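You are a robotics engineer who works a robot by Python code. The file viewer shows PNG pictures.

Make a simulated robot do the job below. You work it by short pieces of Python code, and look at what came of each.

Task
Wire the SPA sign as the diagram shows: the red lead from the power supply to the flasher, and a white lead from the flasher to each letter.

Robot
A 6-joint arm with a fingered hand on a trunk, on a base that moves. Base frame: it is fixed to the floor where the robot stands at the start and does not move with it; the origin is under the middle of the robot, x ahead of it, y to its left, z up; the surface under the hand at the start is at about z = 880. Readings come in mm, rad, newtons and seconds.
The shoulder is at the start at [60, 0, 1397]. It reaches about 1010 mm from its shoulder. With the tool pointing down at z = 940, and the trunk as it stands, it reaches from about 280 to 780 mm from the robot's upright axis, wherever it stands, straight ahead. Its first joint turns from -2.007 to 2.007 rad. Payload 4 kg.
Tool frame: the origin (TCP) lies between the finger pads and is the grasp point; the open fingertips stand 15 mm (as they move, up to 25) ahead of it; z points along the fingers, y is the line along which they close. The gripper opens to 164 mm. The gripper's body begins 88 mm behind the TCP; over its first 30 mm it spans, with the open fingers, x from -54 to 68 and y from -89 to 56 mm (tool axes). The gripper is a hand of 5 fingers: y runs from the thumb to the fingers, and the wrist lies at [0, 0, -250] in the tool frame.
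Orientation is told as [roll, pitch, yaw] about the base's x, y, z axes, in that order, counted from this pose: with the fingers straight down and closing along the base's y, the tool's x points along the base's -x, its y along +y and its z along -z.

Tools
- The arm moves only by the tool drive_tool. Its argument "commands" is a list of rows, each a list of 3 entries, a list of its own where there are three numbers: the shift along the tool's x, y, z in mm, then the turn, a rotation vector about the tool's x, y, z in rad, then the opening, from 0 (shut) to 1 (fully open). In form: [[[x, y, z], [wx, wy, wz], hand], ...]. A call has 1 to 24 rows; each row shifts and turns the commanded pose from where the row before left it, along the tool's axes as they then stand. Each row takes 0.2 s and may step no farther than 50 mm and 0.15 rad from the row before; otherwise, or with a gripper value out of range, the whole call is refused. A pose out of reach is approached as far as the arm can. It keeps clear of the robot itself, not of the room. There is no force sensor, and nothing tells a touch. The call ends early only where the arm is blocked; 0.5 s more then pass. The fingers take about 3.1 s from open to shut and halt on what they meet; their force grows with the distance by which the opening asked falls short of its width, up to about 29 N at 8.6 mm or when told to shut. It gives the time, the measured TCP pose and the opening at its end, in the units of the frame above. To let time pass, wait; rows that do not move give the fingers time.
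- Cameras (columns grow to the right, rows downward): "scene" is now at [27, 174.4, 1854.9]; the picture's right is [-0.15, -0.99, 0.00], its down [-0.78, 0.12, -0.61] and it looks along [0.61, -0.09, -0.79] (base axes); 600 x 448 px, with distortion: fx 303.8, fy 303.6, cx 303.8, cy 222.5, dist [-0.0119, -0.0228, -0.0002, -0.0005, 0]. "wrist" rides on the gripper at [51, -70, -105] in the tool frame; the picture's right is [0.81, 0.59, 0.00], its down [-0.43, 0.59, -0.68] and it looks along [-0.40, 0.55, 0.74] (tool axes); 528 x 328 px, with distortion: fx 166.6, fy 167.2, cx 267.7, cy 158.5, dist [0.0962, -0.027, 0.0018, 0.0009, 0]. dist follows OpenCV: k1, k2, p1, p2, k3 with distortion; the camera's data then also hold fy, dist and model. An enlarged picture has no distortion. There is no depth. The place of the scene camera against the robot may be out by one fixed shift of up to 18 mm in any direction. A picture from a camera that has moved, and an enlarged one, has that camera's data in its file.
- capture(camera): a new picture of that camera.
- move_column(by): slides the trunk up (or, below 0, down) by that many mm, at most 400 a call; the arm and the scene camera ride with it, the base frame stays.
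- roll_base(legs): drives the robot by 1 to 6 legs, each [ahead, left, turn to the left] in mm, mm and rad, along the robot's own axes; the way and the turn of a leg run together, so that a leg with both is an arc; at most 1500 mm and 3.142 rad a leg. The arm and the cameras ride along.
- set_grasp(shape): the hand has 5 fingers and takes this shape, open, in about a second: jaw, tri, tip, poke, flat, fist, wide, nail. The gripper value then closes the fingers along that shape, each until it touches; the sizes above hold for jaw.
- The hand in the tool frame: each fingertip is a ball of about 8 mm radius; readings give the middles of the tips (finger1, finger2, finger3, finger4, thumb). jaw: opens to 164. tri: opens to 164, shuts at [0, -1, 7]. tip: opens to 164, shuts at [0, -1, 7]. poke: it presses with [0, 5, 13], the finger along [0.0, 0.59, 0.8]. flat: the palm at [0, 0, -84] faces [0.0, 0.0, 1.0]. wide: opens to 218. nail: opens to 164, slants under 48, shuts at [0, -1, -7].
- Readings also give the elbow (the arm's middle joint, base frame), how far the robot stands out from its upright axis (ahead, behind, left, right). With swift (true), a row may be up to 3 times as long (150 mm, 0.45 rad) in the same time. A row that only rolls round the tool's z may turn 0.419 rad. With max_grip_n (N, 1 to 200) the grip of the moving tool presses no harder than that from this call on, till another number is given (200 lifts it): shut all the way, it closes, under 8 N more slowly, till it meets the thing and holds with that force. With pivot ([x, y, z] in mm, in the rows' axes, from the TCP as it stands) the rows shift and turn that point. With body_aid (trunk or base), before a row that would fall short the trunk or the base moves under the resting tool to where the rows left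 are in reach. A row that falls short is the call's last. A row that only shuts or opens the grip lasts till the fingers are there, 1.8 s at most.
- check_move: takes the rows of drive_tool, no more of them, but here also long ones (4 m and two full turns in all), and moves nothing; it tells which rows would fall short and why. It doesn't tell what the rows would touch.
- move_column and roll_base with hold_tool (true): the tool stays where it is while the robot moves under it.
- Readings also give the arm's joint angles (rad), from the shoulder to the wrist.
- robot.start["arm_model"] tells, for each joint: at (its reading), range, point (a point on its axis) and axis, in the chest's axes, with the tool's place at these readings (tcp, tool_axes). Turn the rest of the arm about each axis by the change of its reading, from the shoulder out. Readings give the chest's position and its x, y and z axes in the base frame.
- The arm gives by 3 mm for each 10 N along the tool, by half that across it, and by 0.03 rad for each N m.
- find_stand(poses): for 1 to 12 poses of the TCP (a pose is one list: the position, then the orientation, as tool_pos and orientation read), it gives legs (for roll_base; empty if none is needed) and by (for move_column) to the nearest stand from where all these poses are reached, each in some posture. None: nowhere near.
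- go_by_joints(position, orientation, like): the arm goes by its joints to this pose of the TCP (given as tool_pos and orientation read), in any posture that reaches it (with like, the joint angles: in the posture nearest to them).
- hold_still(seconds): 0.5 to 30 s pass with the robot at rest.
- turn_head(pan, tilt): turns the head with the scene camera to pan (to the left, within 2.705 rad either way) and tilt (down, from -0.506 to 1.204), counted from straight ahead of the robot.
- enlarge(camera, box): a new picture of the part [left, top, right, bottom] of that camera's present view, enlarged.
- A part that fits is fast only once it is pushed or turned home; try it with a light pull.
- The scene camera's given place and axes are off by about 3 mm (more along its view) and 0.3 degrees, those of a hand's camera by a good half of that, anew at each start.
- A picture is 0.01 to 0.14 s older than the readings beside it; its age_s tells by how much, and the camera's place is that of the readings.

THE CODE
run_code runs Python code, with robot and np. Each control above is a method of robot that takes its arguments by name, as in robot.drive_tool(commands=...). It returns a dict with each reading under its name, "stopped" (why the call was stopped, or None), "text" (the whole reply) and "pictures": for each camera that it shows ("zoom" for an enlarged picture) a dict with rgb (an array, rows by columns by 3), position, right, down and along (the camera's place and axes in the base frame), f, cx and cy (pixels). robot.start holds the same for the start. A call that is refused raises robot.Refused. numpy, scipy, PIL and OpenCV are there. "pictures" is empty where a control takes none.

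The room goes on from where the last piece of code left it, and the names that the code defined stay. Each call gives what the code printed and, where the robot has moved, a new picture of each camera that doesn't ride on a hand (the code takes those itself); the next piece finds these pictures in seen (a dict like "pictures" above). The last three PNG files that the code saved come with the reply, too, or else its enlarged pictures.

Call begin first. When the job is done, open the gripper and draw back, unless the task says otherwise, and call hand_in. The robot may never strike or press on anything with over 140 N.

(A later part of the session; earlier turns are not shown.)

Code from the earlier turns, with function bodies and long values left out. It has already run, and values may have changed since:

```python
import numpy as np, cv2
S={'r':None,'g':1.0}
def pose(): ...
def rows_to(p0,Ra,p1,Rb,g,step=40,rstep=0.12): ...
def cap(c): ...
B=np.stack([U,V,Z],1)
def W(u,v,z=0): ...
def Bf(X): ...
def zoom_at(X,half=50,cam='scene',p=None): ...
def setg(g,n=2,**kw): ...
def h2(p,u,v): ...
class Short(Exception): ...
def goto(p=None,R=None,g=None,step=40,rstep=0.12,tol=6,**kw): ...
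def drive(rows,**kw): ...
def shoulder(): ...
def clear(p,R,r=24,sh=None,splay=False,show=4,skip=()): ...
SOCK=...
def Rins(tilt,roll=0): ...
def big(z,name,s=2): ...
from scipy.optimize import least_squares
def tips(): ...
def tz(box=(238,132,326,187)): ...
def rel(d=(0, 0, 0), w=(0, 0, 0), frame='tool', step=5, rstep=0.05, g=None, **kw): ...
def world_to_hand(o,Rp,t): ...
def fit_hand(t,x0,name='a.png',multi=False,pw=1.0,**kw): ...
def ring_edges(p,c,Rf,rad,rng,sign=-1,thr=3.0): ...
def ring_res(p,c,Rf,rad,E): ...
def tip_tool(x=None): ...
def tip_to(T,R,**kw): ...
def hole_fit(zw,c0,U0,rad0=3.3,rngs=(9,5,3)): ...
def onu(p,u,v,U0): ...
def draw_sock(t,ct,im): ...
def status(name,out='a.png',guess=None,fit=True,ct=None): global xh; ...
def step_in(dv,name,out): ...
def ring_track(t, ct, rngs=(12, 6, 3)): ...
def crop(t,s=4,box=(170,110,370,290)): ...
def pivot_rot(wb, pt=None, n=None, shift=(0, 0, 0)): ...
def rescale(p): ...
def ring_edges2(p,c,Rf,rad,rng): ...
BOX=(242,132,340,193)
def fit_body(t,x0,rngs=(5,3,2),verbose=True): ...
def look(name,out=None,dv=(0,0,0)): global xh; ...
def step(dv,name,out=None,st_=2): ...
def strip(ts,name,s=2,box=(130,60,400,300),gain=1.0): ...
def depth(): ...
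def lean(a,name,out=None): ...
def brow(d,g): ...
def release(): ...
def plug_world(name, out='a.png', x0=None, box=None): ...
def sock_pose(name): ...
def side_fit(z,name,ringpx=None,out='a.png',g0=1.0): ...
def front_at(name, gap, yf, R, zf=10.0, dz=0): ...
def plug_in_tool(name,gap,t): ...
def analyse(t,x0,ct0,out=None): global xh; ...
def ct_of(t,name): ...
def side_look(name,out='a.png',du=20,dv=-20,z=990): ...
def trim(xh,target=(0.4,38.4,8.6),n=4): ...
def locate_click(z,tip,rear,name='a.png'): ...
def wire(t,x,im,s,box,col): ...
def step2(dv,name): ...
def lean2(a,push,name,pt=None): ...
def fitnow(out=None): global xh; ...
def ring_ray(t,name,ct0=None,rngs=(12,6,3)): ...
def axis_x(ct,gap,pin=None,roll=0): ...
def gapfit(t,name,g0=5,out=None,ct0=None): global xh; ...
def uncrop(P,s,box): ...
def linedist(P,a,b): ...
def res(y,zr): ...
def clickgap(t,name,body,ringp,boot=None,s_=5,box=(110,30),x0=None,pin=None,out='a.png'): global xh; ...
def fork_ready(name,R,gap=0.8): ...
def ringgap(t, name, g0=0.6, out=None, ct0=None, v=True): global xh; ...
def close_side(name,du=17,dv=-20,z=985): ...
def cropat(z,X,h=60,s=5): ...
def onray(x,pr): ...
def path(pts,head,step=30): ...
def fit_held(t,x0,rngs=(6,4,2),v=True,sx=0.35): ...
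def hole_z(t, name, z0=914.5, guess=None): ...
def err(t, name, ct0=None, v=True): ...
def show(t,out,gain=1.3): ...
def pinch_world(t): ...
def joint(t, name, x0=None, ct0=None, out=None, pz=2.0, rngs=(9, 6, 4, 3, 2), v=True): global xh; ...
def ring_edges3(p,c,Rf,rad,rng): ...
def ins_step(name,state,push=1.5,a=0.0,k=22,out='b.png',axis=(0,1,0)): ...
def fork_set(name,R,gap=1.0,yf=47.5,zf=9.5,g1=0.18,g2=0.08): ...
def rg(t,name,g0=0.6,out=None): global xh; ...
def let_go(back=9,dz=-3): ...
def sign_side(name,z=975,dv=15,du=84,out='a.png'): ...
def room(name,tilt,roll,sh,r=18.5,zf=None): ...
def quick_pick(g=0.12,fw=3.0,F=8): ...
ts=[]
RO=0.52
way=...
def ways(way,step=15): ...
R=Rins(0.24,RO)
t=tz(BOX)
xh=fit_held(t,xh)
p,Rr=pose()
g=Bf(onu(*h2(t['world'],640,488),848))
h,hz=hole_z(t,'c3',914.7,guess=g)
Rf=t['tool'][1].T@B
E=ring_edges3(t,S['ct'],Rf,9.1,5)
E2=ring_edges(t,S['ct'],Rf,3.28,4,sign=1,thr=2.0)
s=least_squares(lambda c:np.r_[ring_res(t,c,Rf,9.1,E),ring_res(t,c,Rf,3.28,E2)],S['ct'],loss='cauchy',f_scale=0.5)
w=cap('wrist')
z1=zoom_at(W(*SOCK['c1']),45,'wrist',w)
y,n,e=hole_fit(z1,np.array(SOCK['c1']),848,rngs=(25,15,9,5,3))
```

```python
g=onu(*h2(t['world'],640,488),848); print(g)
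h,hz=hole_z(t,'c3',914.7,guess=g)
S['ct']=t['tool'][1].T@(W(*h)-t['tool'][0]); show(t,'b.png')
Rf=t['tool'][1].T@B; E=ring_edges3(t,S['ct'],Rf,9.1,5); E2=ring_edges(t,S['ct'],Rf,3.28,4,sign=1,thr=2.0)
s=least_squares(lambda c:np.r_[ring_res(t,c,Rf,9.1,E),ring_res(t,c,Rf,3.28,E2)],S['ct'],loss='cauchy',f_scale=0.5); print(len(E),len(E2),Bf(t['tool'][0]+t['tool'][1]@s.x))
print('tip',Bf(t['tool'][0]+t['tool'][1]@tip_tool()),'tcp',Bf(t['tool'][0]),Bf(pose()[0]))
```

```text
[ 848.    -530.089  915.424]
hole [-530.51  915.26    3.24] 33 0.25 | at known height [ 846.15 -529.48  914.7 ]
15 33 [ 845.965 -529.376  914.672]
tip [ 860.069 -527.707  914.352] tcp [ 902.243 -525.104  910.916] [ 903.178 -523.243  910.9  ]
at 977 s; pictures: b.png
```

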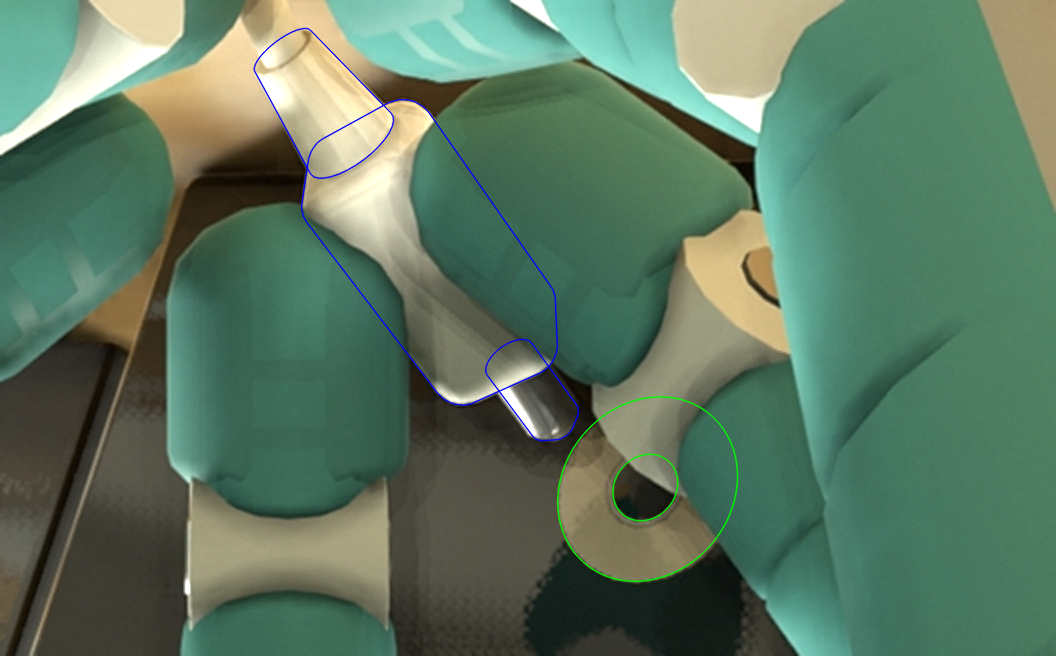

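```python
SOCK['c3']=(847.0,-528.6,914.8)
def hole_t(t,name,ct0,hole=True,out=None,sd=1.2):
    # socket centre in the tool frame from ring (and hole) edges, with the robot pose as a weak prior
    cw=ct_of(t,name); Rf=t['tool'][1].T@B; c=np.array(ct0,float)
    for rng in (12,7,4,3):
        E=ring_edges3(t,c,Rf,9.1,rng); E2=ring_edges(t,c,Rf,3.28,min(rng,5),sign=1,thr=2.0) if hole and rng<8 else []
        def f(c):
            r=np.r_[ring_res(t,c,Rf,9.1,E) if len(E) else [],ring_res(t,c,Rf,3.28,E2) if len(E2) else []]; r=np.sign(r)*np.sqrt(np.log1p((r/0.5)**2))*0.5/0.6
            return np.r_[r,(c-cw)/sd]
        c=least_squares(f,c).x
    S['ct']=c; S['t']=t; d=Rf.T@(c-tip_tool()); print('hole-tip',d.round(2),'ct',c.round(1),'ct-cw',(c-cw).round(1),len(E),len(E2))
    if out: show(t,out)
    return d
def approach(dv,name,hole=False,out='b.png'):
    rel(dv,frame='bench',step=2.5); t=tz(BOX); ts.append(t); return t,hole_t(t,name,S['ct']-(t['tool'][1].T@B)@np.array(dv,float),hole,out)
ts=[t]; d=hole_t(t,'c3',s.x)
t,d=approach(d+[6,0,0],'c3')
t,d=approach(d+[2,0,0],'c3'); tips()
strip(ts,'a.png',s=3,box=(200,130,370,300),gain=1.3)
```

```text
hole-tip [-13.7   -1.91   0.42] ct [ 2.1 55.6  7.8] ct-cw [ 0.9  0.7 -0.3] 15 34
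hole-tip [-6.37  0.05 -0.61] ct [ 0.9 48.   7.9] ct-cw [-0.3  0.5 -0.6] 10 0
hole-tip [-2.89  0.39 -0.17] ct [ 0.4 44.7  6.8] ct-cw [ 0.3 -0.3  0.5] 9 0
w 19.9 tips [[16.9, -5.9, 7.2], [11.2, 13.5, 5.6], [-10.7, 14.2, 6.9], [-16.7, -5.7, 5.8], [-0.4, -18.4, 6.3]] tcp [ 892.8 -525.6  911. ]
at 980 s; pictures: scene, b.png, a.png
```

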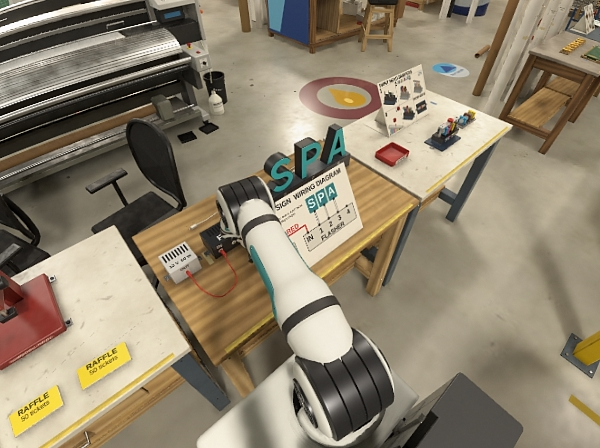

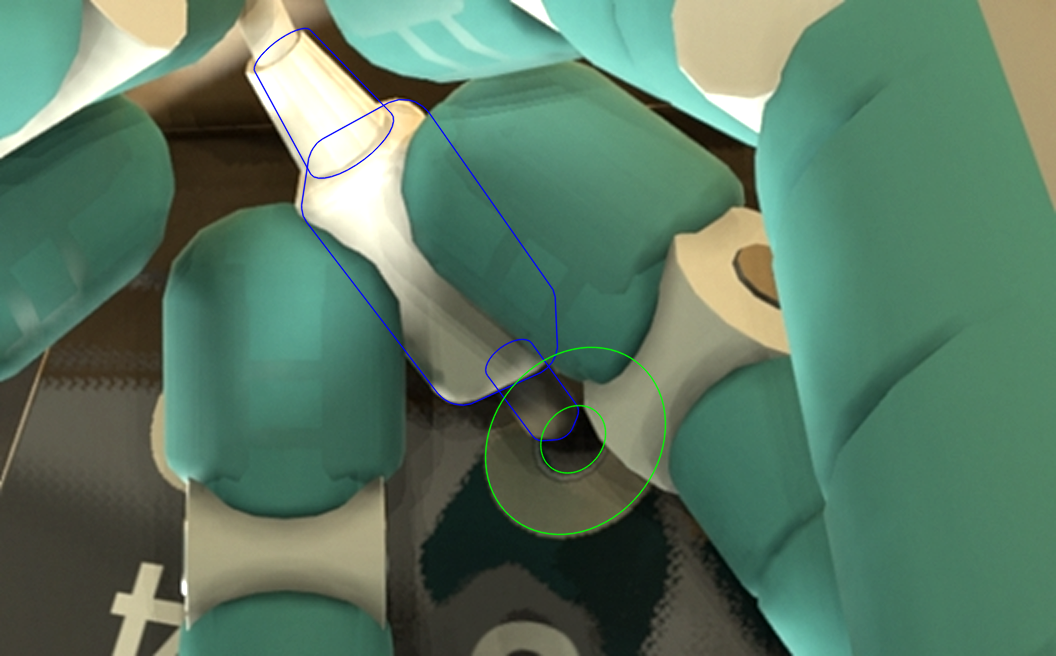

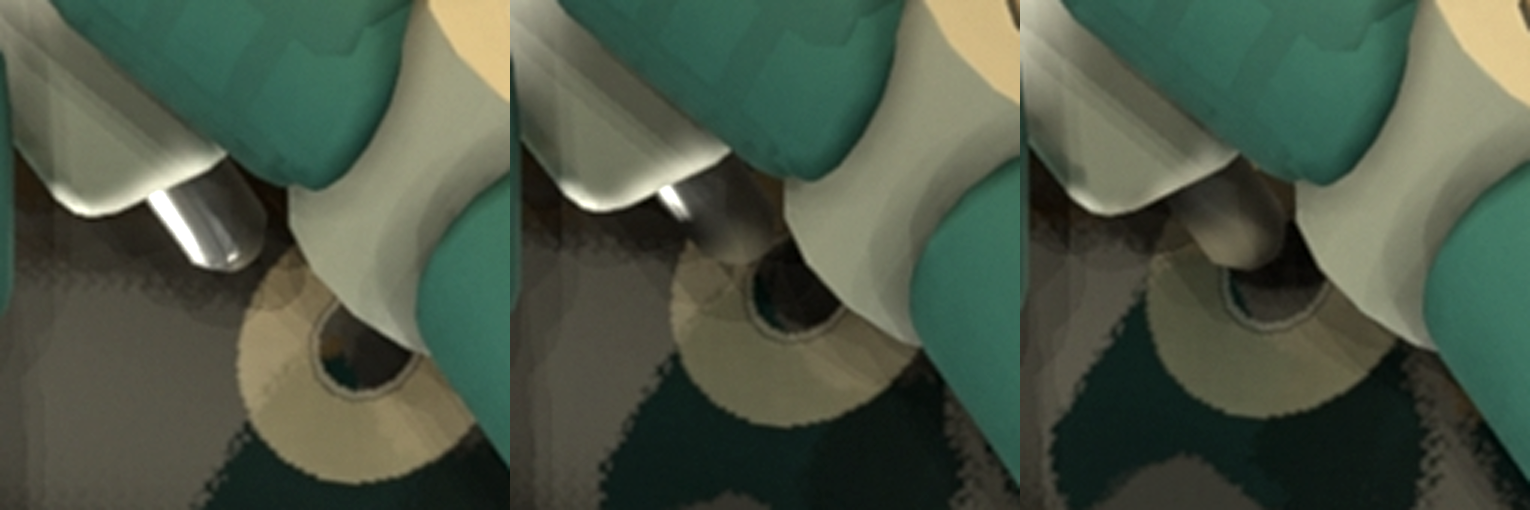

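```python
UP=np.array([0,-np.sin(RO),np.cos(RO)]); SD=np.array([0,np.cos(RO),np.sin(RO)]); ts=[t]
t,d=approach(np.array([-1.8,0,0])+UP*1.0,'c3'); xh=fit_held(t,xh)
t,d=approach(np.array([-1.8,0,0])+UP*0.6,'c3'); xh=fit_held(t,xh); show(t,'b.png'); tips()
strip(ts,'a.png',s=3,box=(190,120,360,290),gain=1.5)
```

```text
hole-tip [-1.15  1.03 -0.29] ct [-0.1 42.9  6.8] ct-cw [-0.3 -0.5  0.3] 5 0
held [ 1.322 31.878  6.099  0.006 -0.176 -0.024] tip [ 1.272 40.957  4.485] (69, 0.21987528426150238)
hole-tip [-2.07  1.72 -1.41] ct [ 0.5 42.5  7. ] ct-cw [-0.2 -0.6  0.5] 3 0
held [ 1.569 31.566  6.038 -0.005 -0.178 -0.028] tip [ 1.611 40.642  4.406] (66, 0.20878542711444983)
w 20.0 tips [[16.9, -5.9, 7.2], [11.2, 13.5, 5.6], [-10.7, 14.2, 6.9], [-16.7, -5.7, 5.8], [-0.4, -18.4, 6.3]] tcp [ 889.9 -526.   913.8]
at 981 s; pictures: scene, b.png, a.png
```

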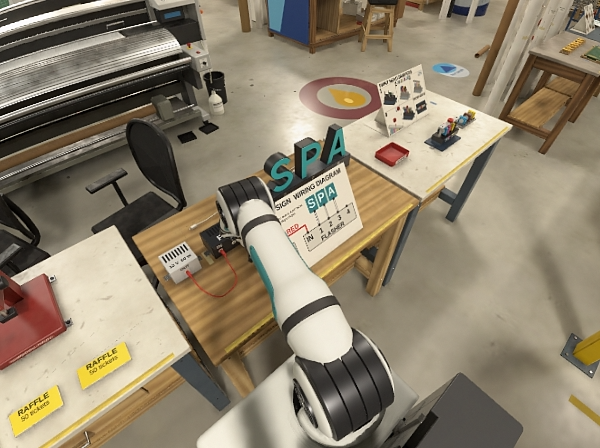

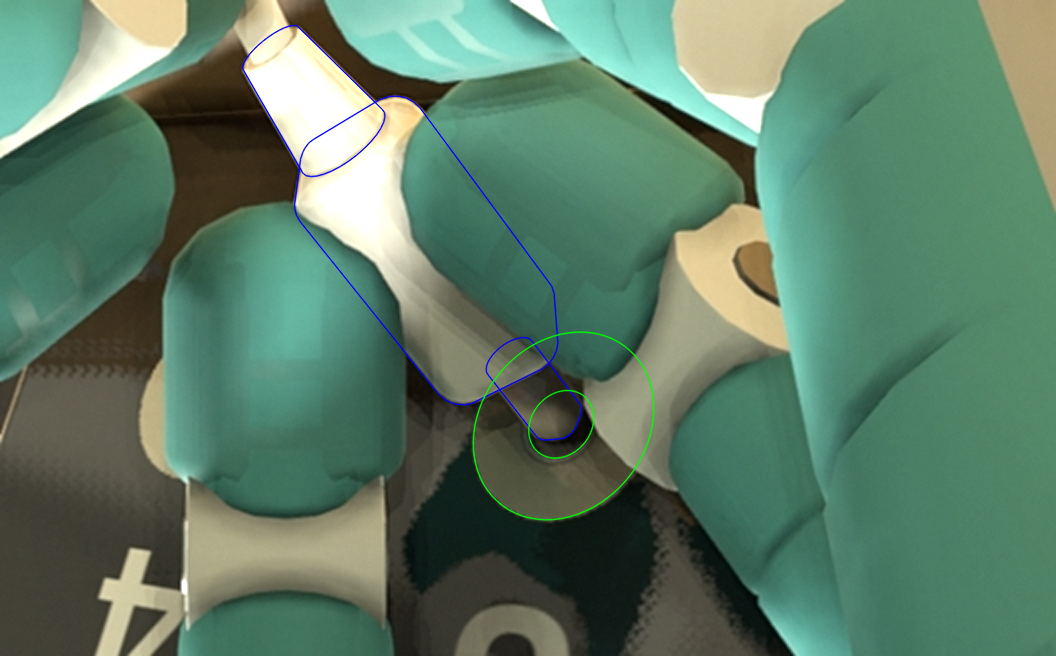

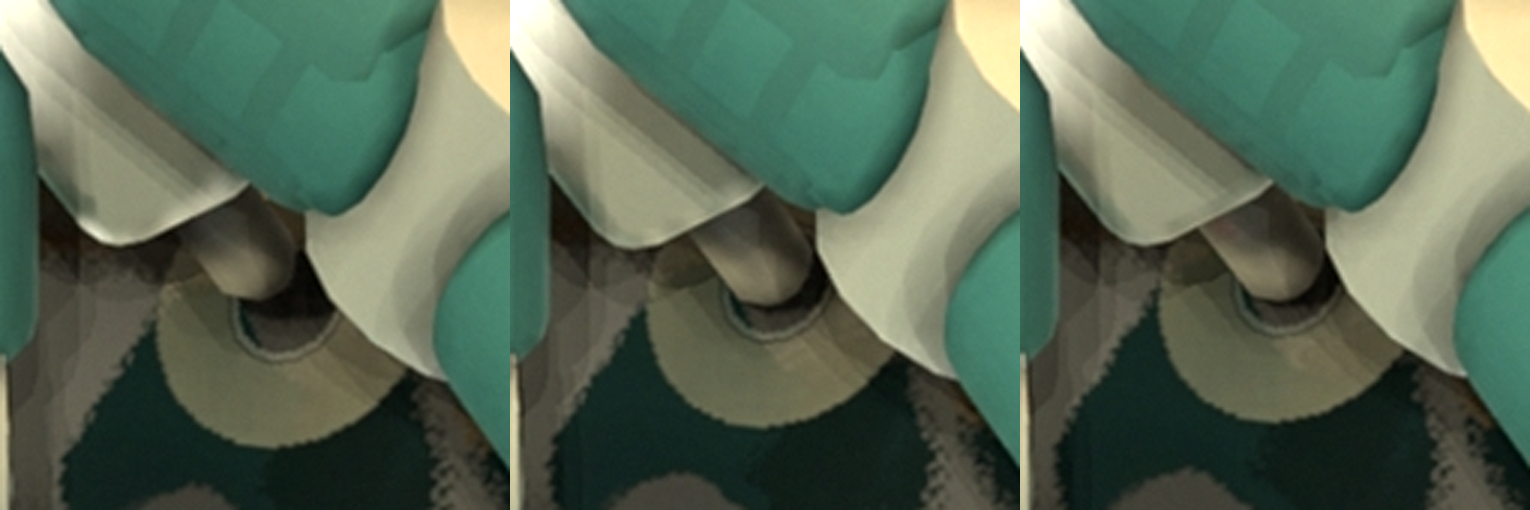

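```python
ts=[t]
for i in range(3):
    dv=np.array([-0.7 if i<2 else 0,0,0])+UP*2; rel(dv,frame='bench',step=2.5); t=tz(BOX); ts.append(t)
tips(); strip(ts,'a.png',s=3,box=(190,110,360,280),gain=1.5)
```

```text
w 20.2 tips [[16.9, -5.9, 7.2], [11.1, 13.8, 6.2], [-10.2, 14.0, 7.3], [-16.7, -5.7, 5.8], [0.2, -17.6, 5.9]] tcp [ 889.  -528.1  916.9]
at 983 s; pictures: scene, a.png
```

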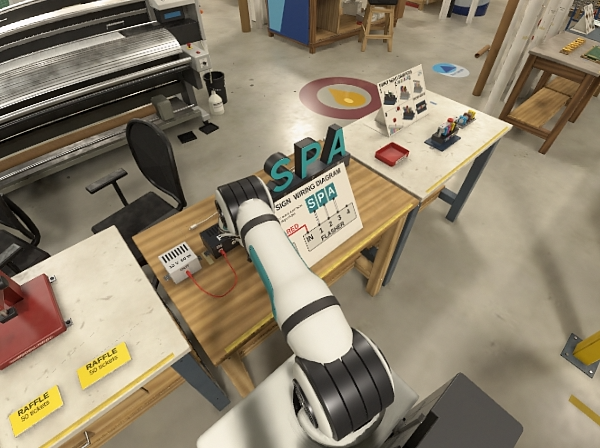

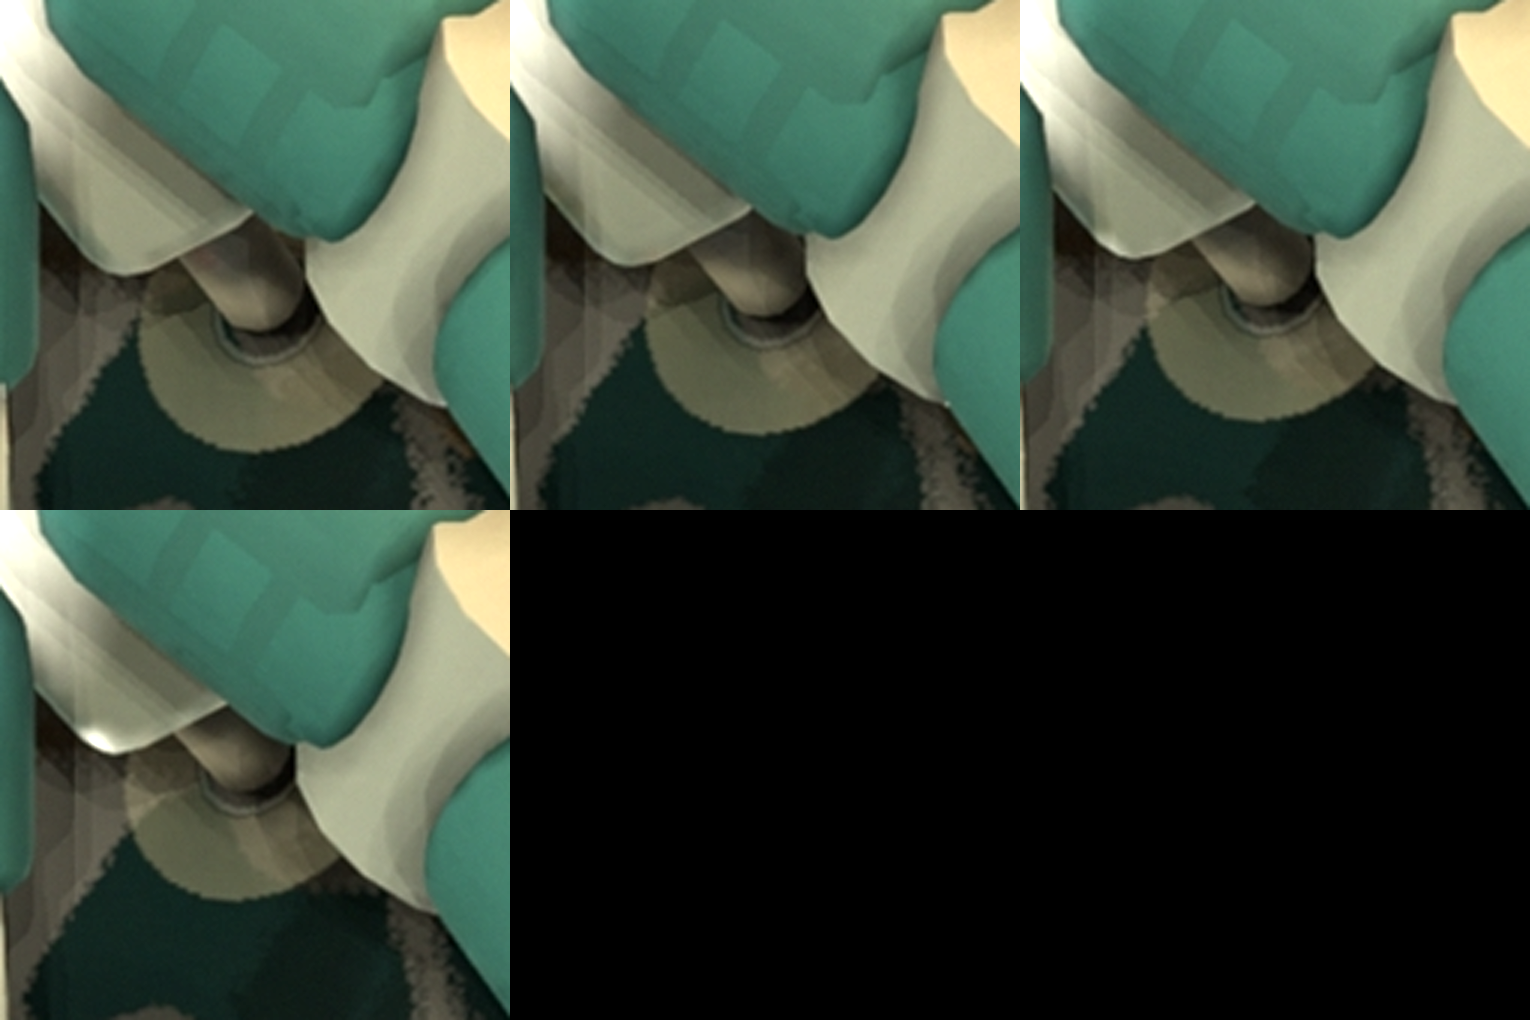

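```python
PINCH=np.array([0.6,17,12.0]); ts=[t]
def guess_in(t,name,L=None):
    ct=ct_of(t,name); c,n,e=ring_track(t,ct,(12,8,5,3)); ct=c if n>=6 else ct
    a=(ct-PINCH)/np.linalg.norm(ct-PINCH); o=PINCH+a*(L or (xh[1]-PINCH[1])); return np.r_[o,np.arctan2(-a[0],a[1]),np.arcsin(a[2]),0],ct
x0,c0=guess_in(t,'c3',15.5); stt=joint(t,'c3',x0,c0,'c.png')
for i in range(2):
    stt=ins_step('c3',stt,0.0)
tips(); strip(ts,'a.png',s=3,box=(170,90,340,260),gain=1.5)
```

```text
gap 8.06 up 0.25 side -0.172 | xh [ 1.4  31.28  9.19 -0.03 -0.08  0.  ] ct [ 1.5 39.3  9. ] ct-cw [ 0.8 -1.4 -3.4] {'body': 25, 'boot': 27} 5 tilt 0.2
gap 7.31 up 0.197 side -0.122 | xh [ 1.16 30.97 10.44 -0.01 -0.    0.02] ct [ 1.2 38.3 10.6] ct-cw [ 1.  -0.5 -1.8] {'body': 25, 'boot': 24} 8 tilt 0.198
gap 7.13 up 0.155 side -0.081 | xh [ 0.8  31.27 12.25  0.    0.05  0.04] ct [ 0.6 38.4 12.9] ct-cw [ 0.7 -0.6 -3. ] {'body': 26, 'boot': 24} 10 tilt 0.199
w 19.4 tips [[16.9, -5.9, 7.2], [11.1, 13.8, 6.2], [-10.6, 15.0, 7.0], [-16.7, -5.7, 5.8], [0.4, -18.3, 6.9]] tcp [ 888.7 -530.8  919.1]
at 985 s; pictures: scene, c.png, b.png, a.png
```

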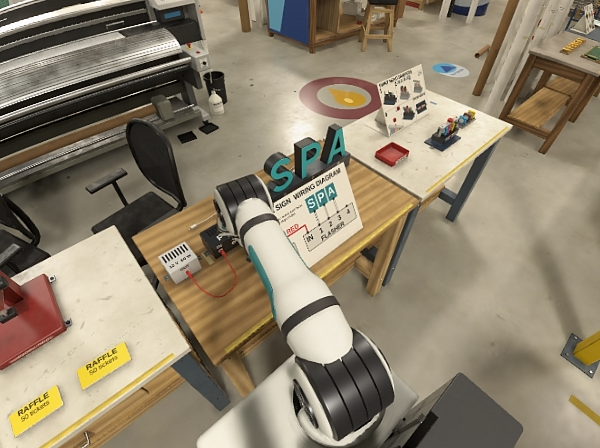

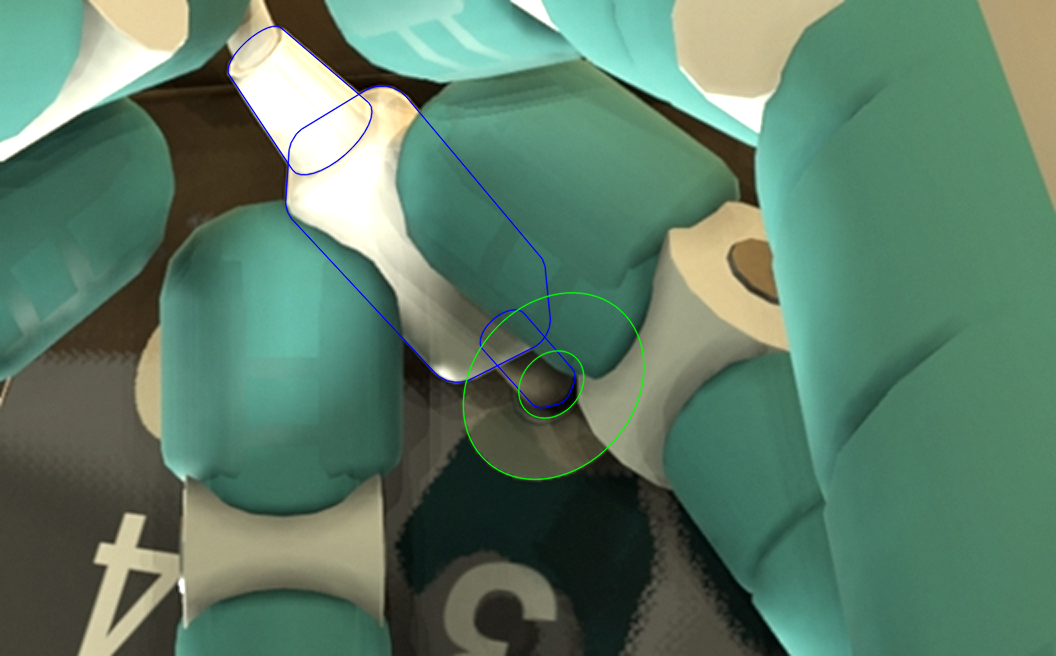

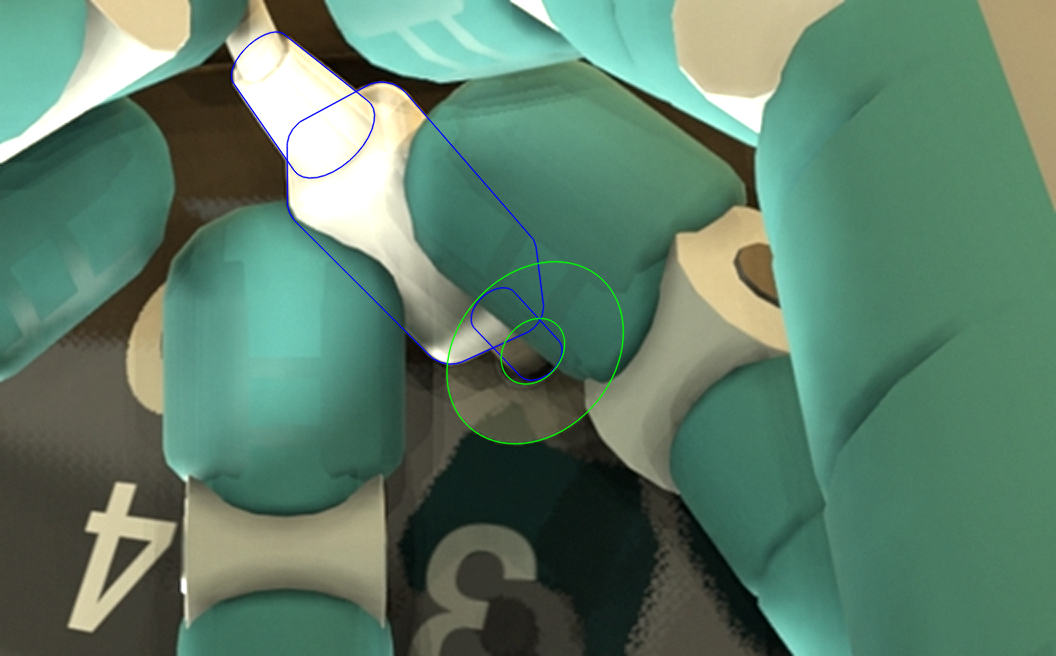

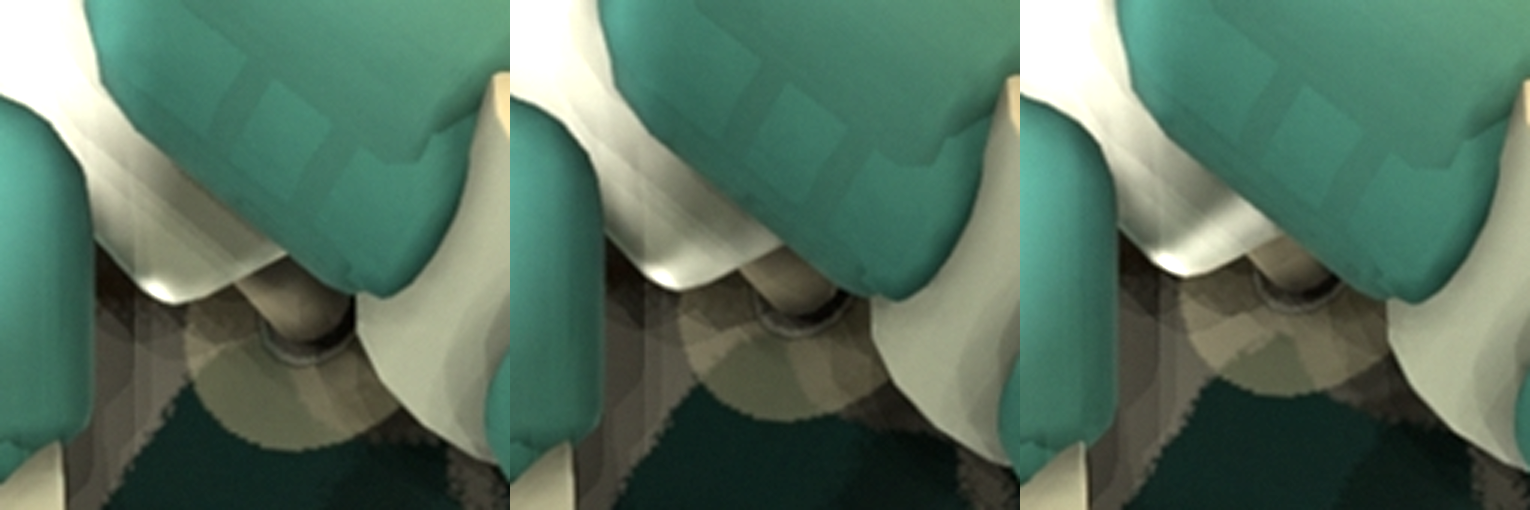

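```python
ts=[t]; PINCH=np.array([0.6,17,12.5])
stt=ins_step('c3',stt,0.5)
stt=ins_step('c3',stt,1.0)
stt=ins_step('c3',stt,1.5)
tips(); t=S['t']; strip(ts[1:],'a.png',s=3,box=(150,70,320,240),gain=1.5)
```

```text
gap 6.38 up 0.11 side -0.064 | xh [ 0.73 31.27 13.48 -0.    0.1   0.05] ct [ 0.6 37.6 14.4] ct-cw [ 0.6 -0.5 -2.8] {'body': 26, 'boot': 22} 11 tilt 0.199
gap 5.89 up 0.045 side -0.028 | xh [ 0.64 30.94 14.74 -0.01  0.17  0.04] ct [ 0.6 36.7 16.1] ct-cw [ 0.9 -1.1 -2.1] {'body': 26, 'boot': 21} 13 tilt 0.198
gap 5.88 up 0.041 side -0.018 | xh [ 0.45 30.68 15.44  0.    0.18  0.04] ct [ 0.3 36.4 16.9] ct-cw [ 0.2 -1.5 -2.5] {'body': 27, 'boot': 20} 15 tilt 0.197
w 20.5 tips [[16.9, -5.9, 7.2], [10.8, 15.7, 6.4], [-11.0, 14.5, 6.8], [-16.7, -5.7, 5.8], [-0.3, -17.7, 5.8]] tcp [ 889.2 -534.7  923.1]
at 987 s; pictures: scene, b.png, a.png
```

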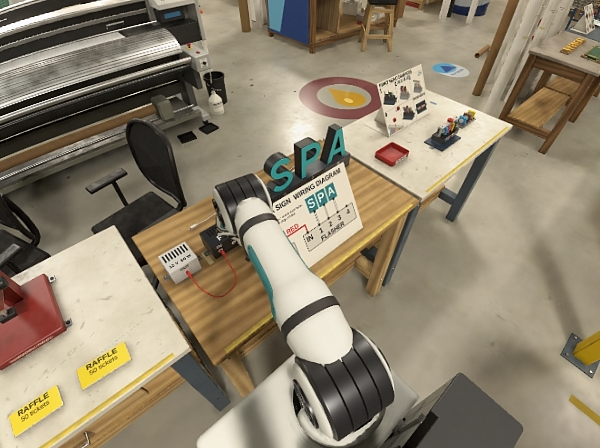

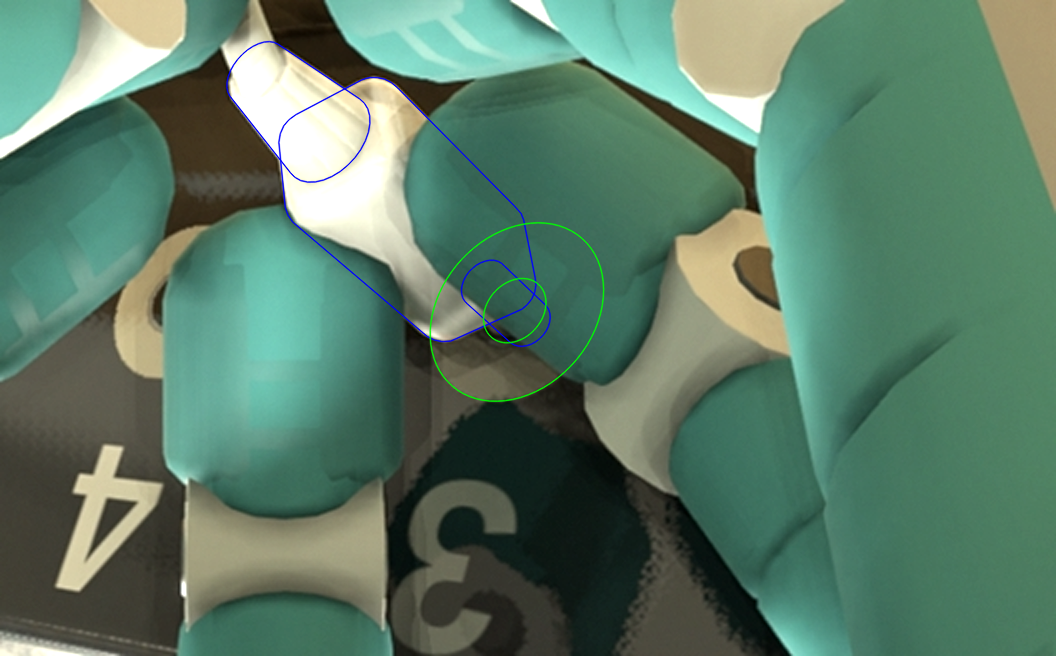

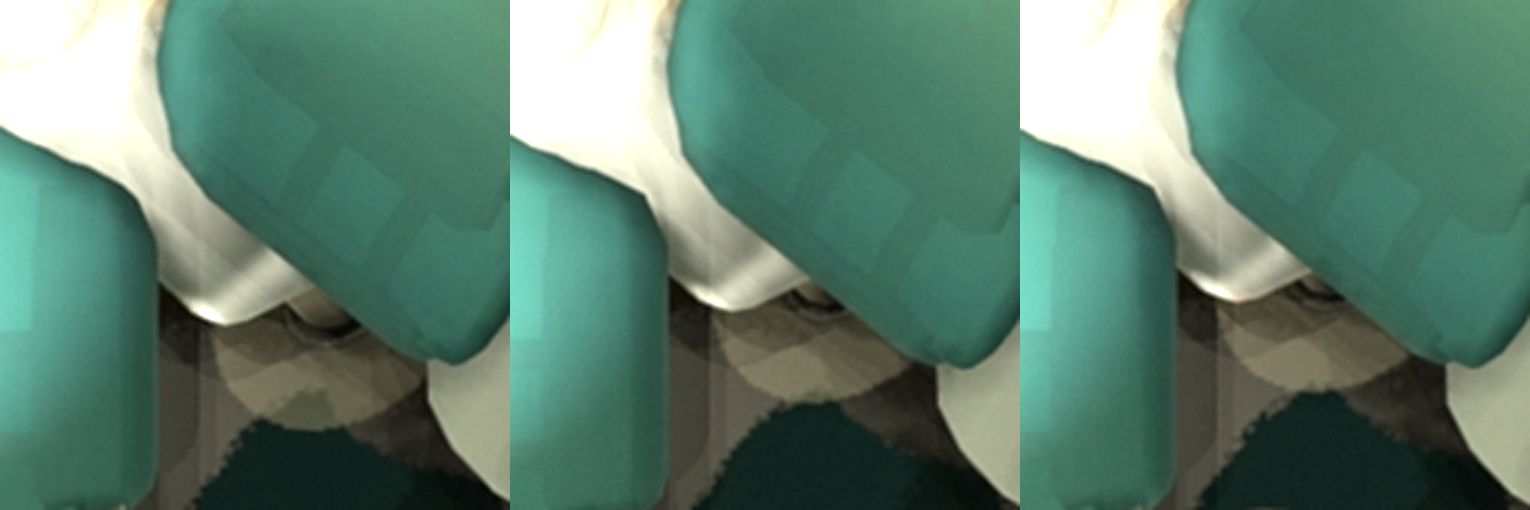

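```python
ts=[t]; PINCH=np.array([0.6,17,13.0])
stt=ins_step('c3',(stt[0],stt[1]*0.6,stt[2]*0.6),1.5,0.04,axis=SD)
stt=ins_step('c3',(stt[0],stt[1]*0.6,stt[2]*0.6),1.5,0.04,axis=SD)
tips(); t=S['t']; p,Rr=pose(); print(clear(Bf(p),Rr,19,shoulder()))
```

```text
gap 4.48 up 0.007 side -0.01 | xh [ 0.38 29.44 17.68 -0.    0.26  0.03] ct [ 0.2 33.7 19.2] ct-cw [ 0.6 -1.4 -3. ] {'body': 26, 'boot': 19} 13 tilt 0.231
gap 4.18 up 0.019 side 0.002 | xh [ 0.31 28.47 17.7   0.01  0.29  0.02] ct [ 0.  32.4 19.2] ct-cw [ 1.  -0.9 -2.2] {'body': 24, 'boot': 18} 9 tilt 0.259
w 19.6 tips [[16.9, -5.9, 7.2], [10.4, 14.5, 5.3], [-11.5, 14.4, 7.0], [-16.7, -5.7, 5.8], [-0.1, -18.7, 6.3]] tcp [ 887.8 -533.7  923.8]
[('flasher', 'f2', 3.1), ('table', 'f1', 18.9), ('foot', 'th', 28.0), ('card', 'wrist', 35.9)]
at 988 s; pictures: scene, b.png
```

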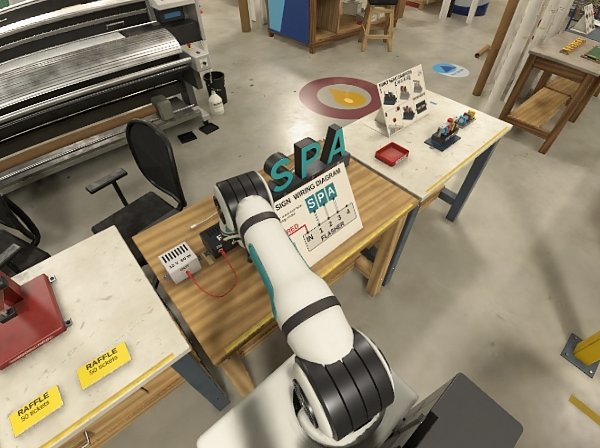

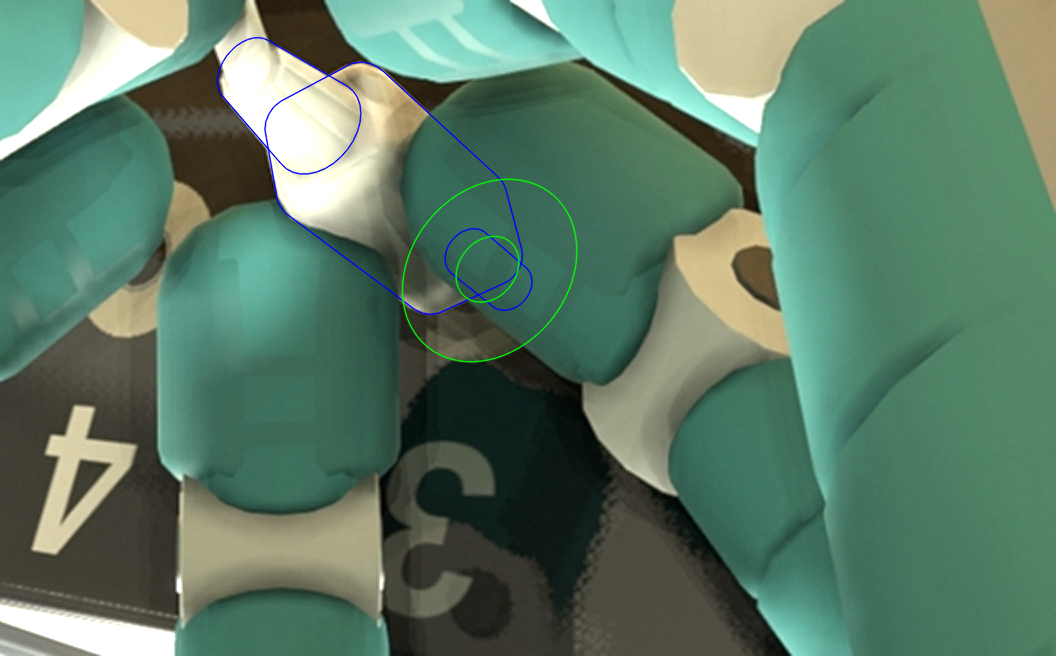

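```python
U_=np.array([1.,0,0]); ts=[t]
def open_off(UP):
    global t
    drive([brow(U_*2+UP*0.5,S['g']),brow([0,0,0],0.165)]); t=tz(BOX); ts.append(t); tips()
    drive([brow(U_*3,0.215)]); t=tz(BOX); ts.append(t); tips()
    drive([brow(U_*3+UP*1,0.25)]); t=tz(BOX); ts.append(t); tips()
    drive([brow(U_*4+UP*4,0.25),brow(U_*4+UP*6,0.25),brow(U_*4+UP*8,0.25),brow(U_*2+UP*4,0.25)]); t=tz(BOX); ts.append(t); tips()
open_off(UP)
strip(ts,'a.png',s=2,box=(110,20,360,250),gain=1.2)
p,Rr=pose(); print(clear(Bf(p),Rr,29,shoulder()))
w=cap('wrist'); big(w,'c.png',2)
```

```text
w 29.5 tips [[21.5, -7.1, 7.4], [10.3, 17.3, 6.1], [-10.7, 17.1, 4.8], [-21.8, -6.9, 5.8], [0.0, -22.7, 7.4]] tcp [ 888.1 -535.9  924.3]
w 35.9 tips [[24.1, -7.8, 8.0], [11.3, 22.6, 5.2], [-11.0, 21.4, 4.9], [-24.1, -8.3, 6.0], [1.1, -25.4, 7.2]] tcp [ 890.2 -534.1  925. ]
w 41.5 tips [[26.2, -9.2, 6.7], [12.0, 26.5, 6.0], [-9.9, 26.6, 5.3], [-26.8, -8.8, 5.7], [-0.2, -28.5, 6.8]] tcp [ 892.7 -534.6  925.7]
w 40.5 tips [[26.2, -9.2, 6.7], [15.7, 22.9, 6.4], [-16.1, 23.1, 7.0], [-26.8, -8.8, 5.7], [-0.2, -28.5, 6.8]] tcp [ 903.7 -545.9  946.5]
[('flasher', 'f2', 15.0), ('card', 'palm', 35.3), ('table', 'f1', 36.0), ('foot', 'f1', 36.5)]
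at 992 s; pictures: scene, a.png, c.png
```

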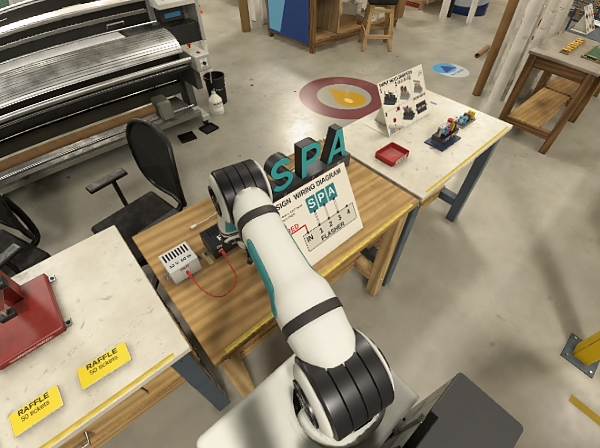

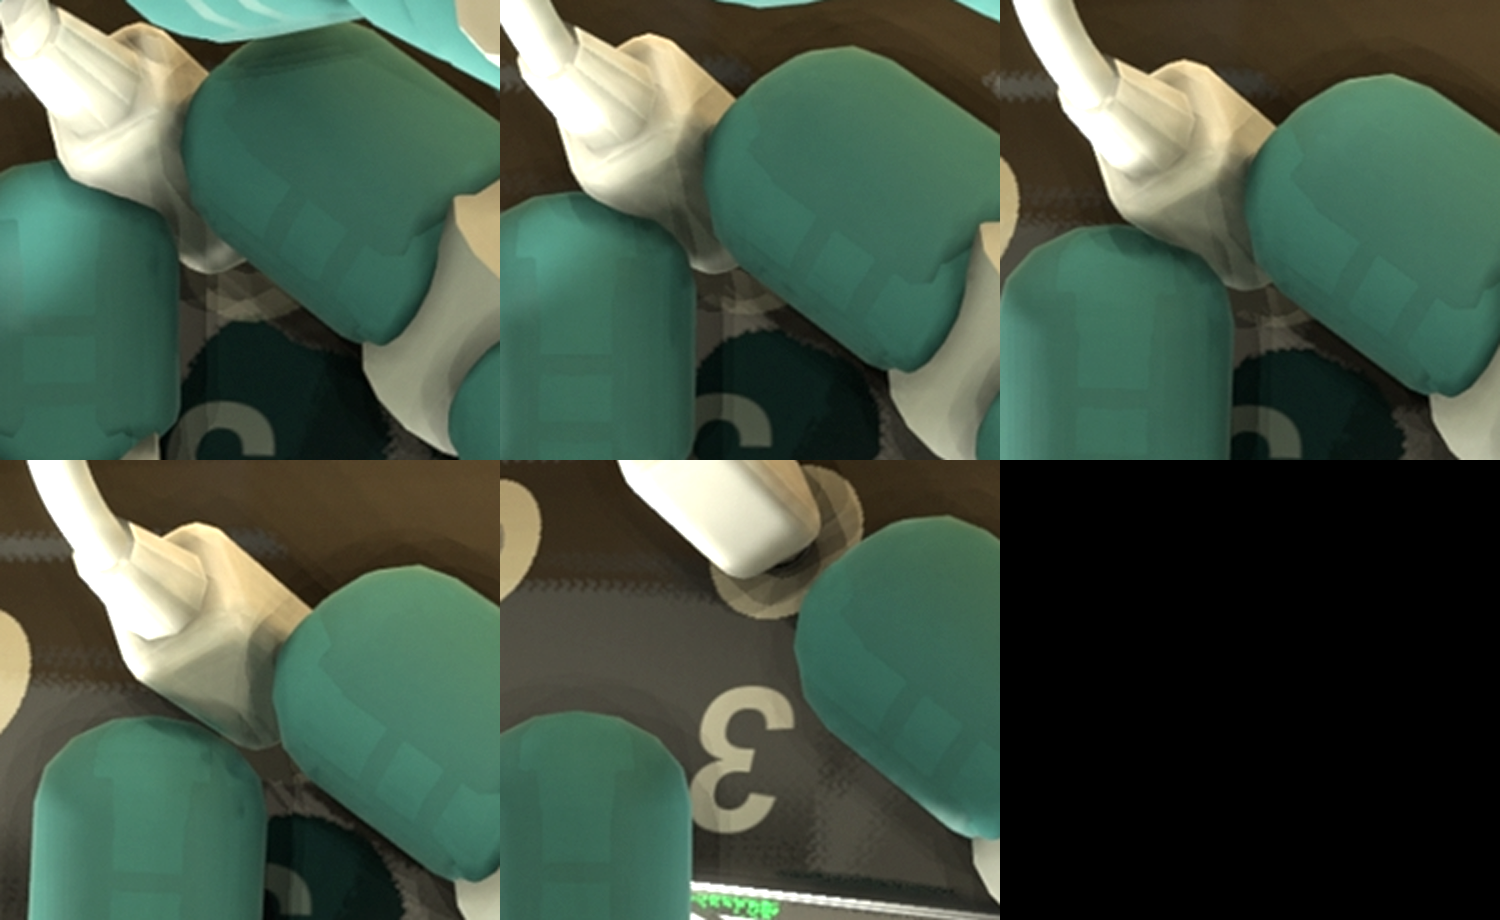

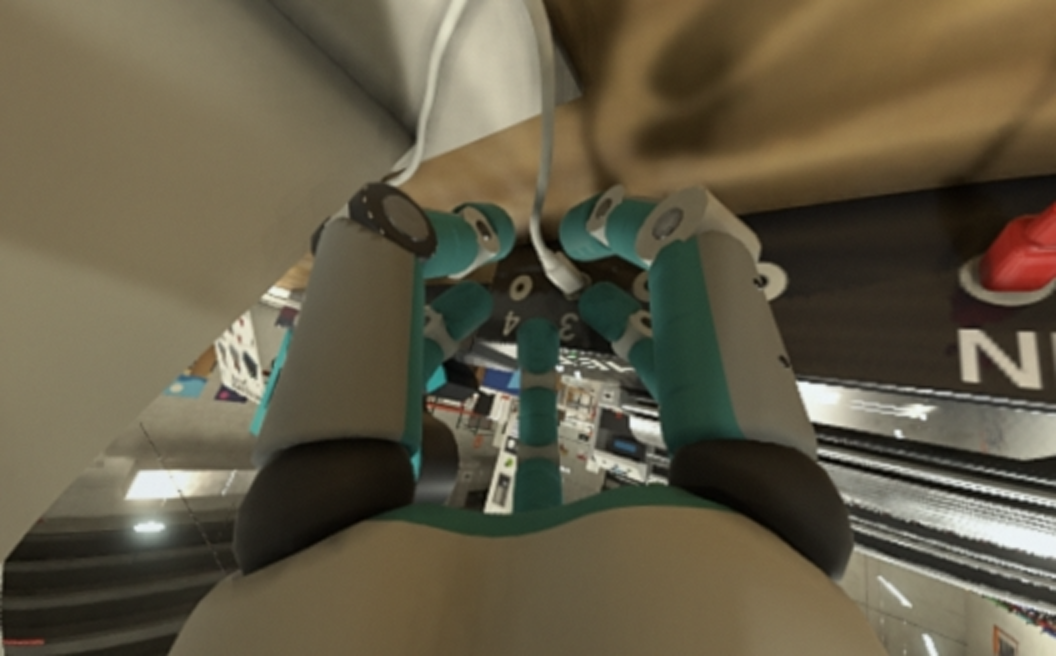

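```python
S['roll']=-RO+0.02
def plug_in_tool(name,gap,t):
    fn=sock_pose(name); return world_to_hand(*fn([gap,0,0,S.get('roll',0),0,0]),t)
t=tz((236,105,344,172)); y=rg(t,'c3',3.5,'a.png'); print(Bf(t['tool'][0]+t['tool'][1]@y[:3]))
def fork_set(name,R,gap=1.0,yf=47.5,zf=9.5,g1=0.18):
    setg(g1,1,max_grip_n=3); Rq=B.T@R; up=-Rq[:,2].copy(); up[0]=0; up/=np.linalg.norm(up)
    p=front_at(name,gap,yf+2,R,zf=zf)+B@up*22; print(clear(Bf(p),R,23,shoulder())[:3])
    goto(p,R,step=8,rstep=0.05)
    ax=Rq.T@np.array([-1.,0,0]); tgt=np.array([0.5,yf,zf+(yf-16)*ax[2]/ax[1]])
    for k in (0.6,1.0,None):
        t=tz(BOX); pr=plug_in_tool(name,gap,t); x=fit_hand(t,pr,'b.png',pw=0.0); o=onray(x,pr); print('pred',pr[:3],'on ray',o,'target',tgt)
        assert np.linalg.norm(o-pr[:3])<4.5
        if k: rel((o-tgt)*k,step=5)
    return t
```

```text
gap 3.58 ct [ 0.6 39.9 49.3] ang [-0.001 -0.045 -0.549] 57 17 tilt 0.27 tcp [ 901.7 -546.4  946.9] f2f3 [[15.7, 22.9, 6.4], [-16.1, 23.1, 7.0]]
[ 848.403 -529.845  916.772]
at 992 s; pictures: a.png
```

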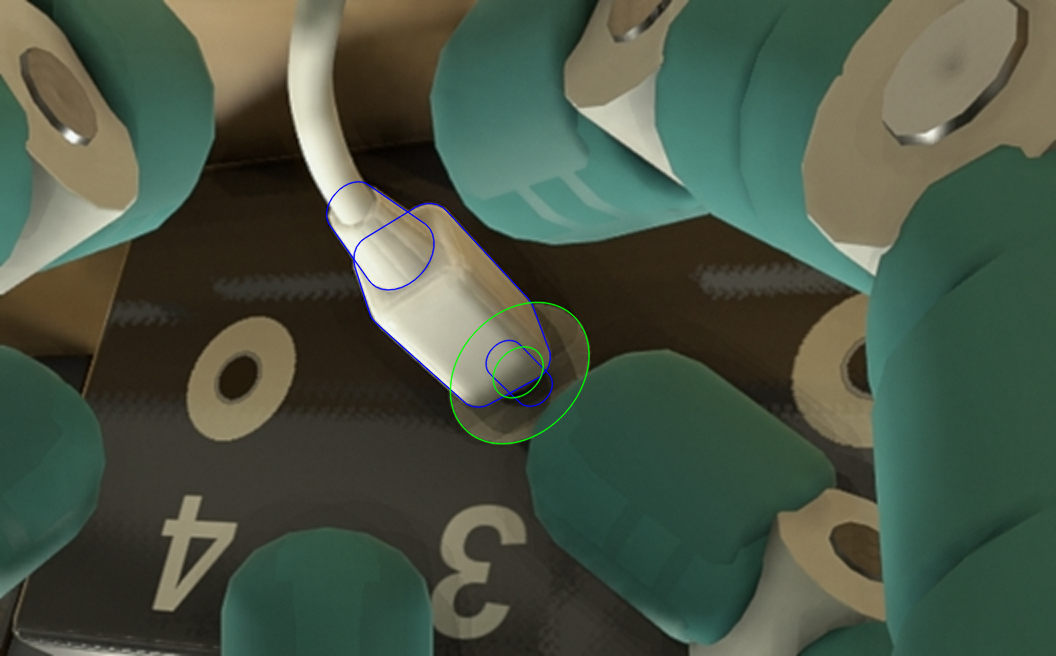

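```python
SOCK['c3']=(847.5,-529.0,915.2)
R=Rins(0.2,RO)
t=fork_set('c3',R,gap=3.6,yf=47.0,zf=8.5); tips(); p,Rr=pose(); print(clear(Bf(p),Rr,23,shoulder()))
w=cap('wrist'); big(w,'c.png',2)
```

```text
[('flasher', 'f2', 12.9), ('table', 'f1', 32.4), ('foot', 'f1', 34.4)]
in hand [ 0.661 40.069 32.027  0.056  0.248 -0.102] tip [ 0.164 48.994 34.292] 57 (57, 0.03375966870970259)
pred [-1.129 42.629 36.307] on ray [-0.781 43.226 35.955] target [ 0.5   47.    14.784]
in hand [ 1.16  42.112 19.916  0.066  0.272 -0.1  ] tip [ 0.571 50.975 22.395] 51 (53, 0.17527043045157298)
pred [-0.401 45.739 24.201] on ray [-0.496 45.841 24.071] target [ 0.5   47.    14.784]
in hand [ 1.931 44.236 13.524  0.003  0.182 -0.041] tip [ 1.905 53.304 15.196] 52 (57, 0.03958526804647429)
pred [ 0.928 47.183 15.859] on ray [ 0.829 46.802 16.186] target [ 0.5   47.    14.784]
w 29.3 tips [[22.6, -7.9, 6.9], [13.3, 18.2, 6.7], [-12.8, 17.8, 6.4], [-21.4, -7.0, 5.9], [0.5, -22.3, 7.5]] tcp [ 901.5 -530.7  921.5]
[('flasher', 'f2', 10.0), ('table', 'f1', 15.0), ('foot', 'f1', 19.0), ('card', 'wrist', 35.7)]
at 996 s; pictures: scene, b.png, c.png
```

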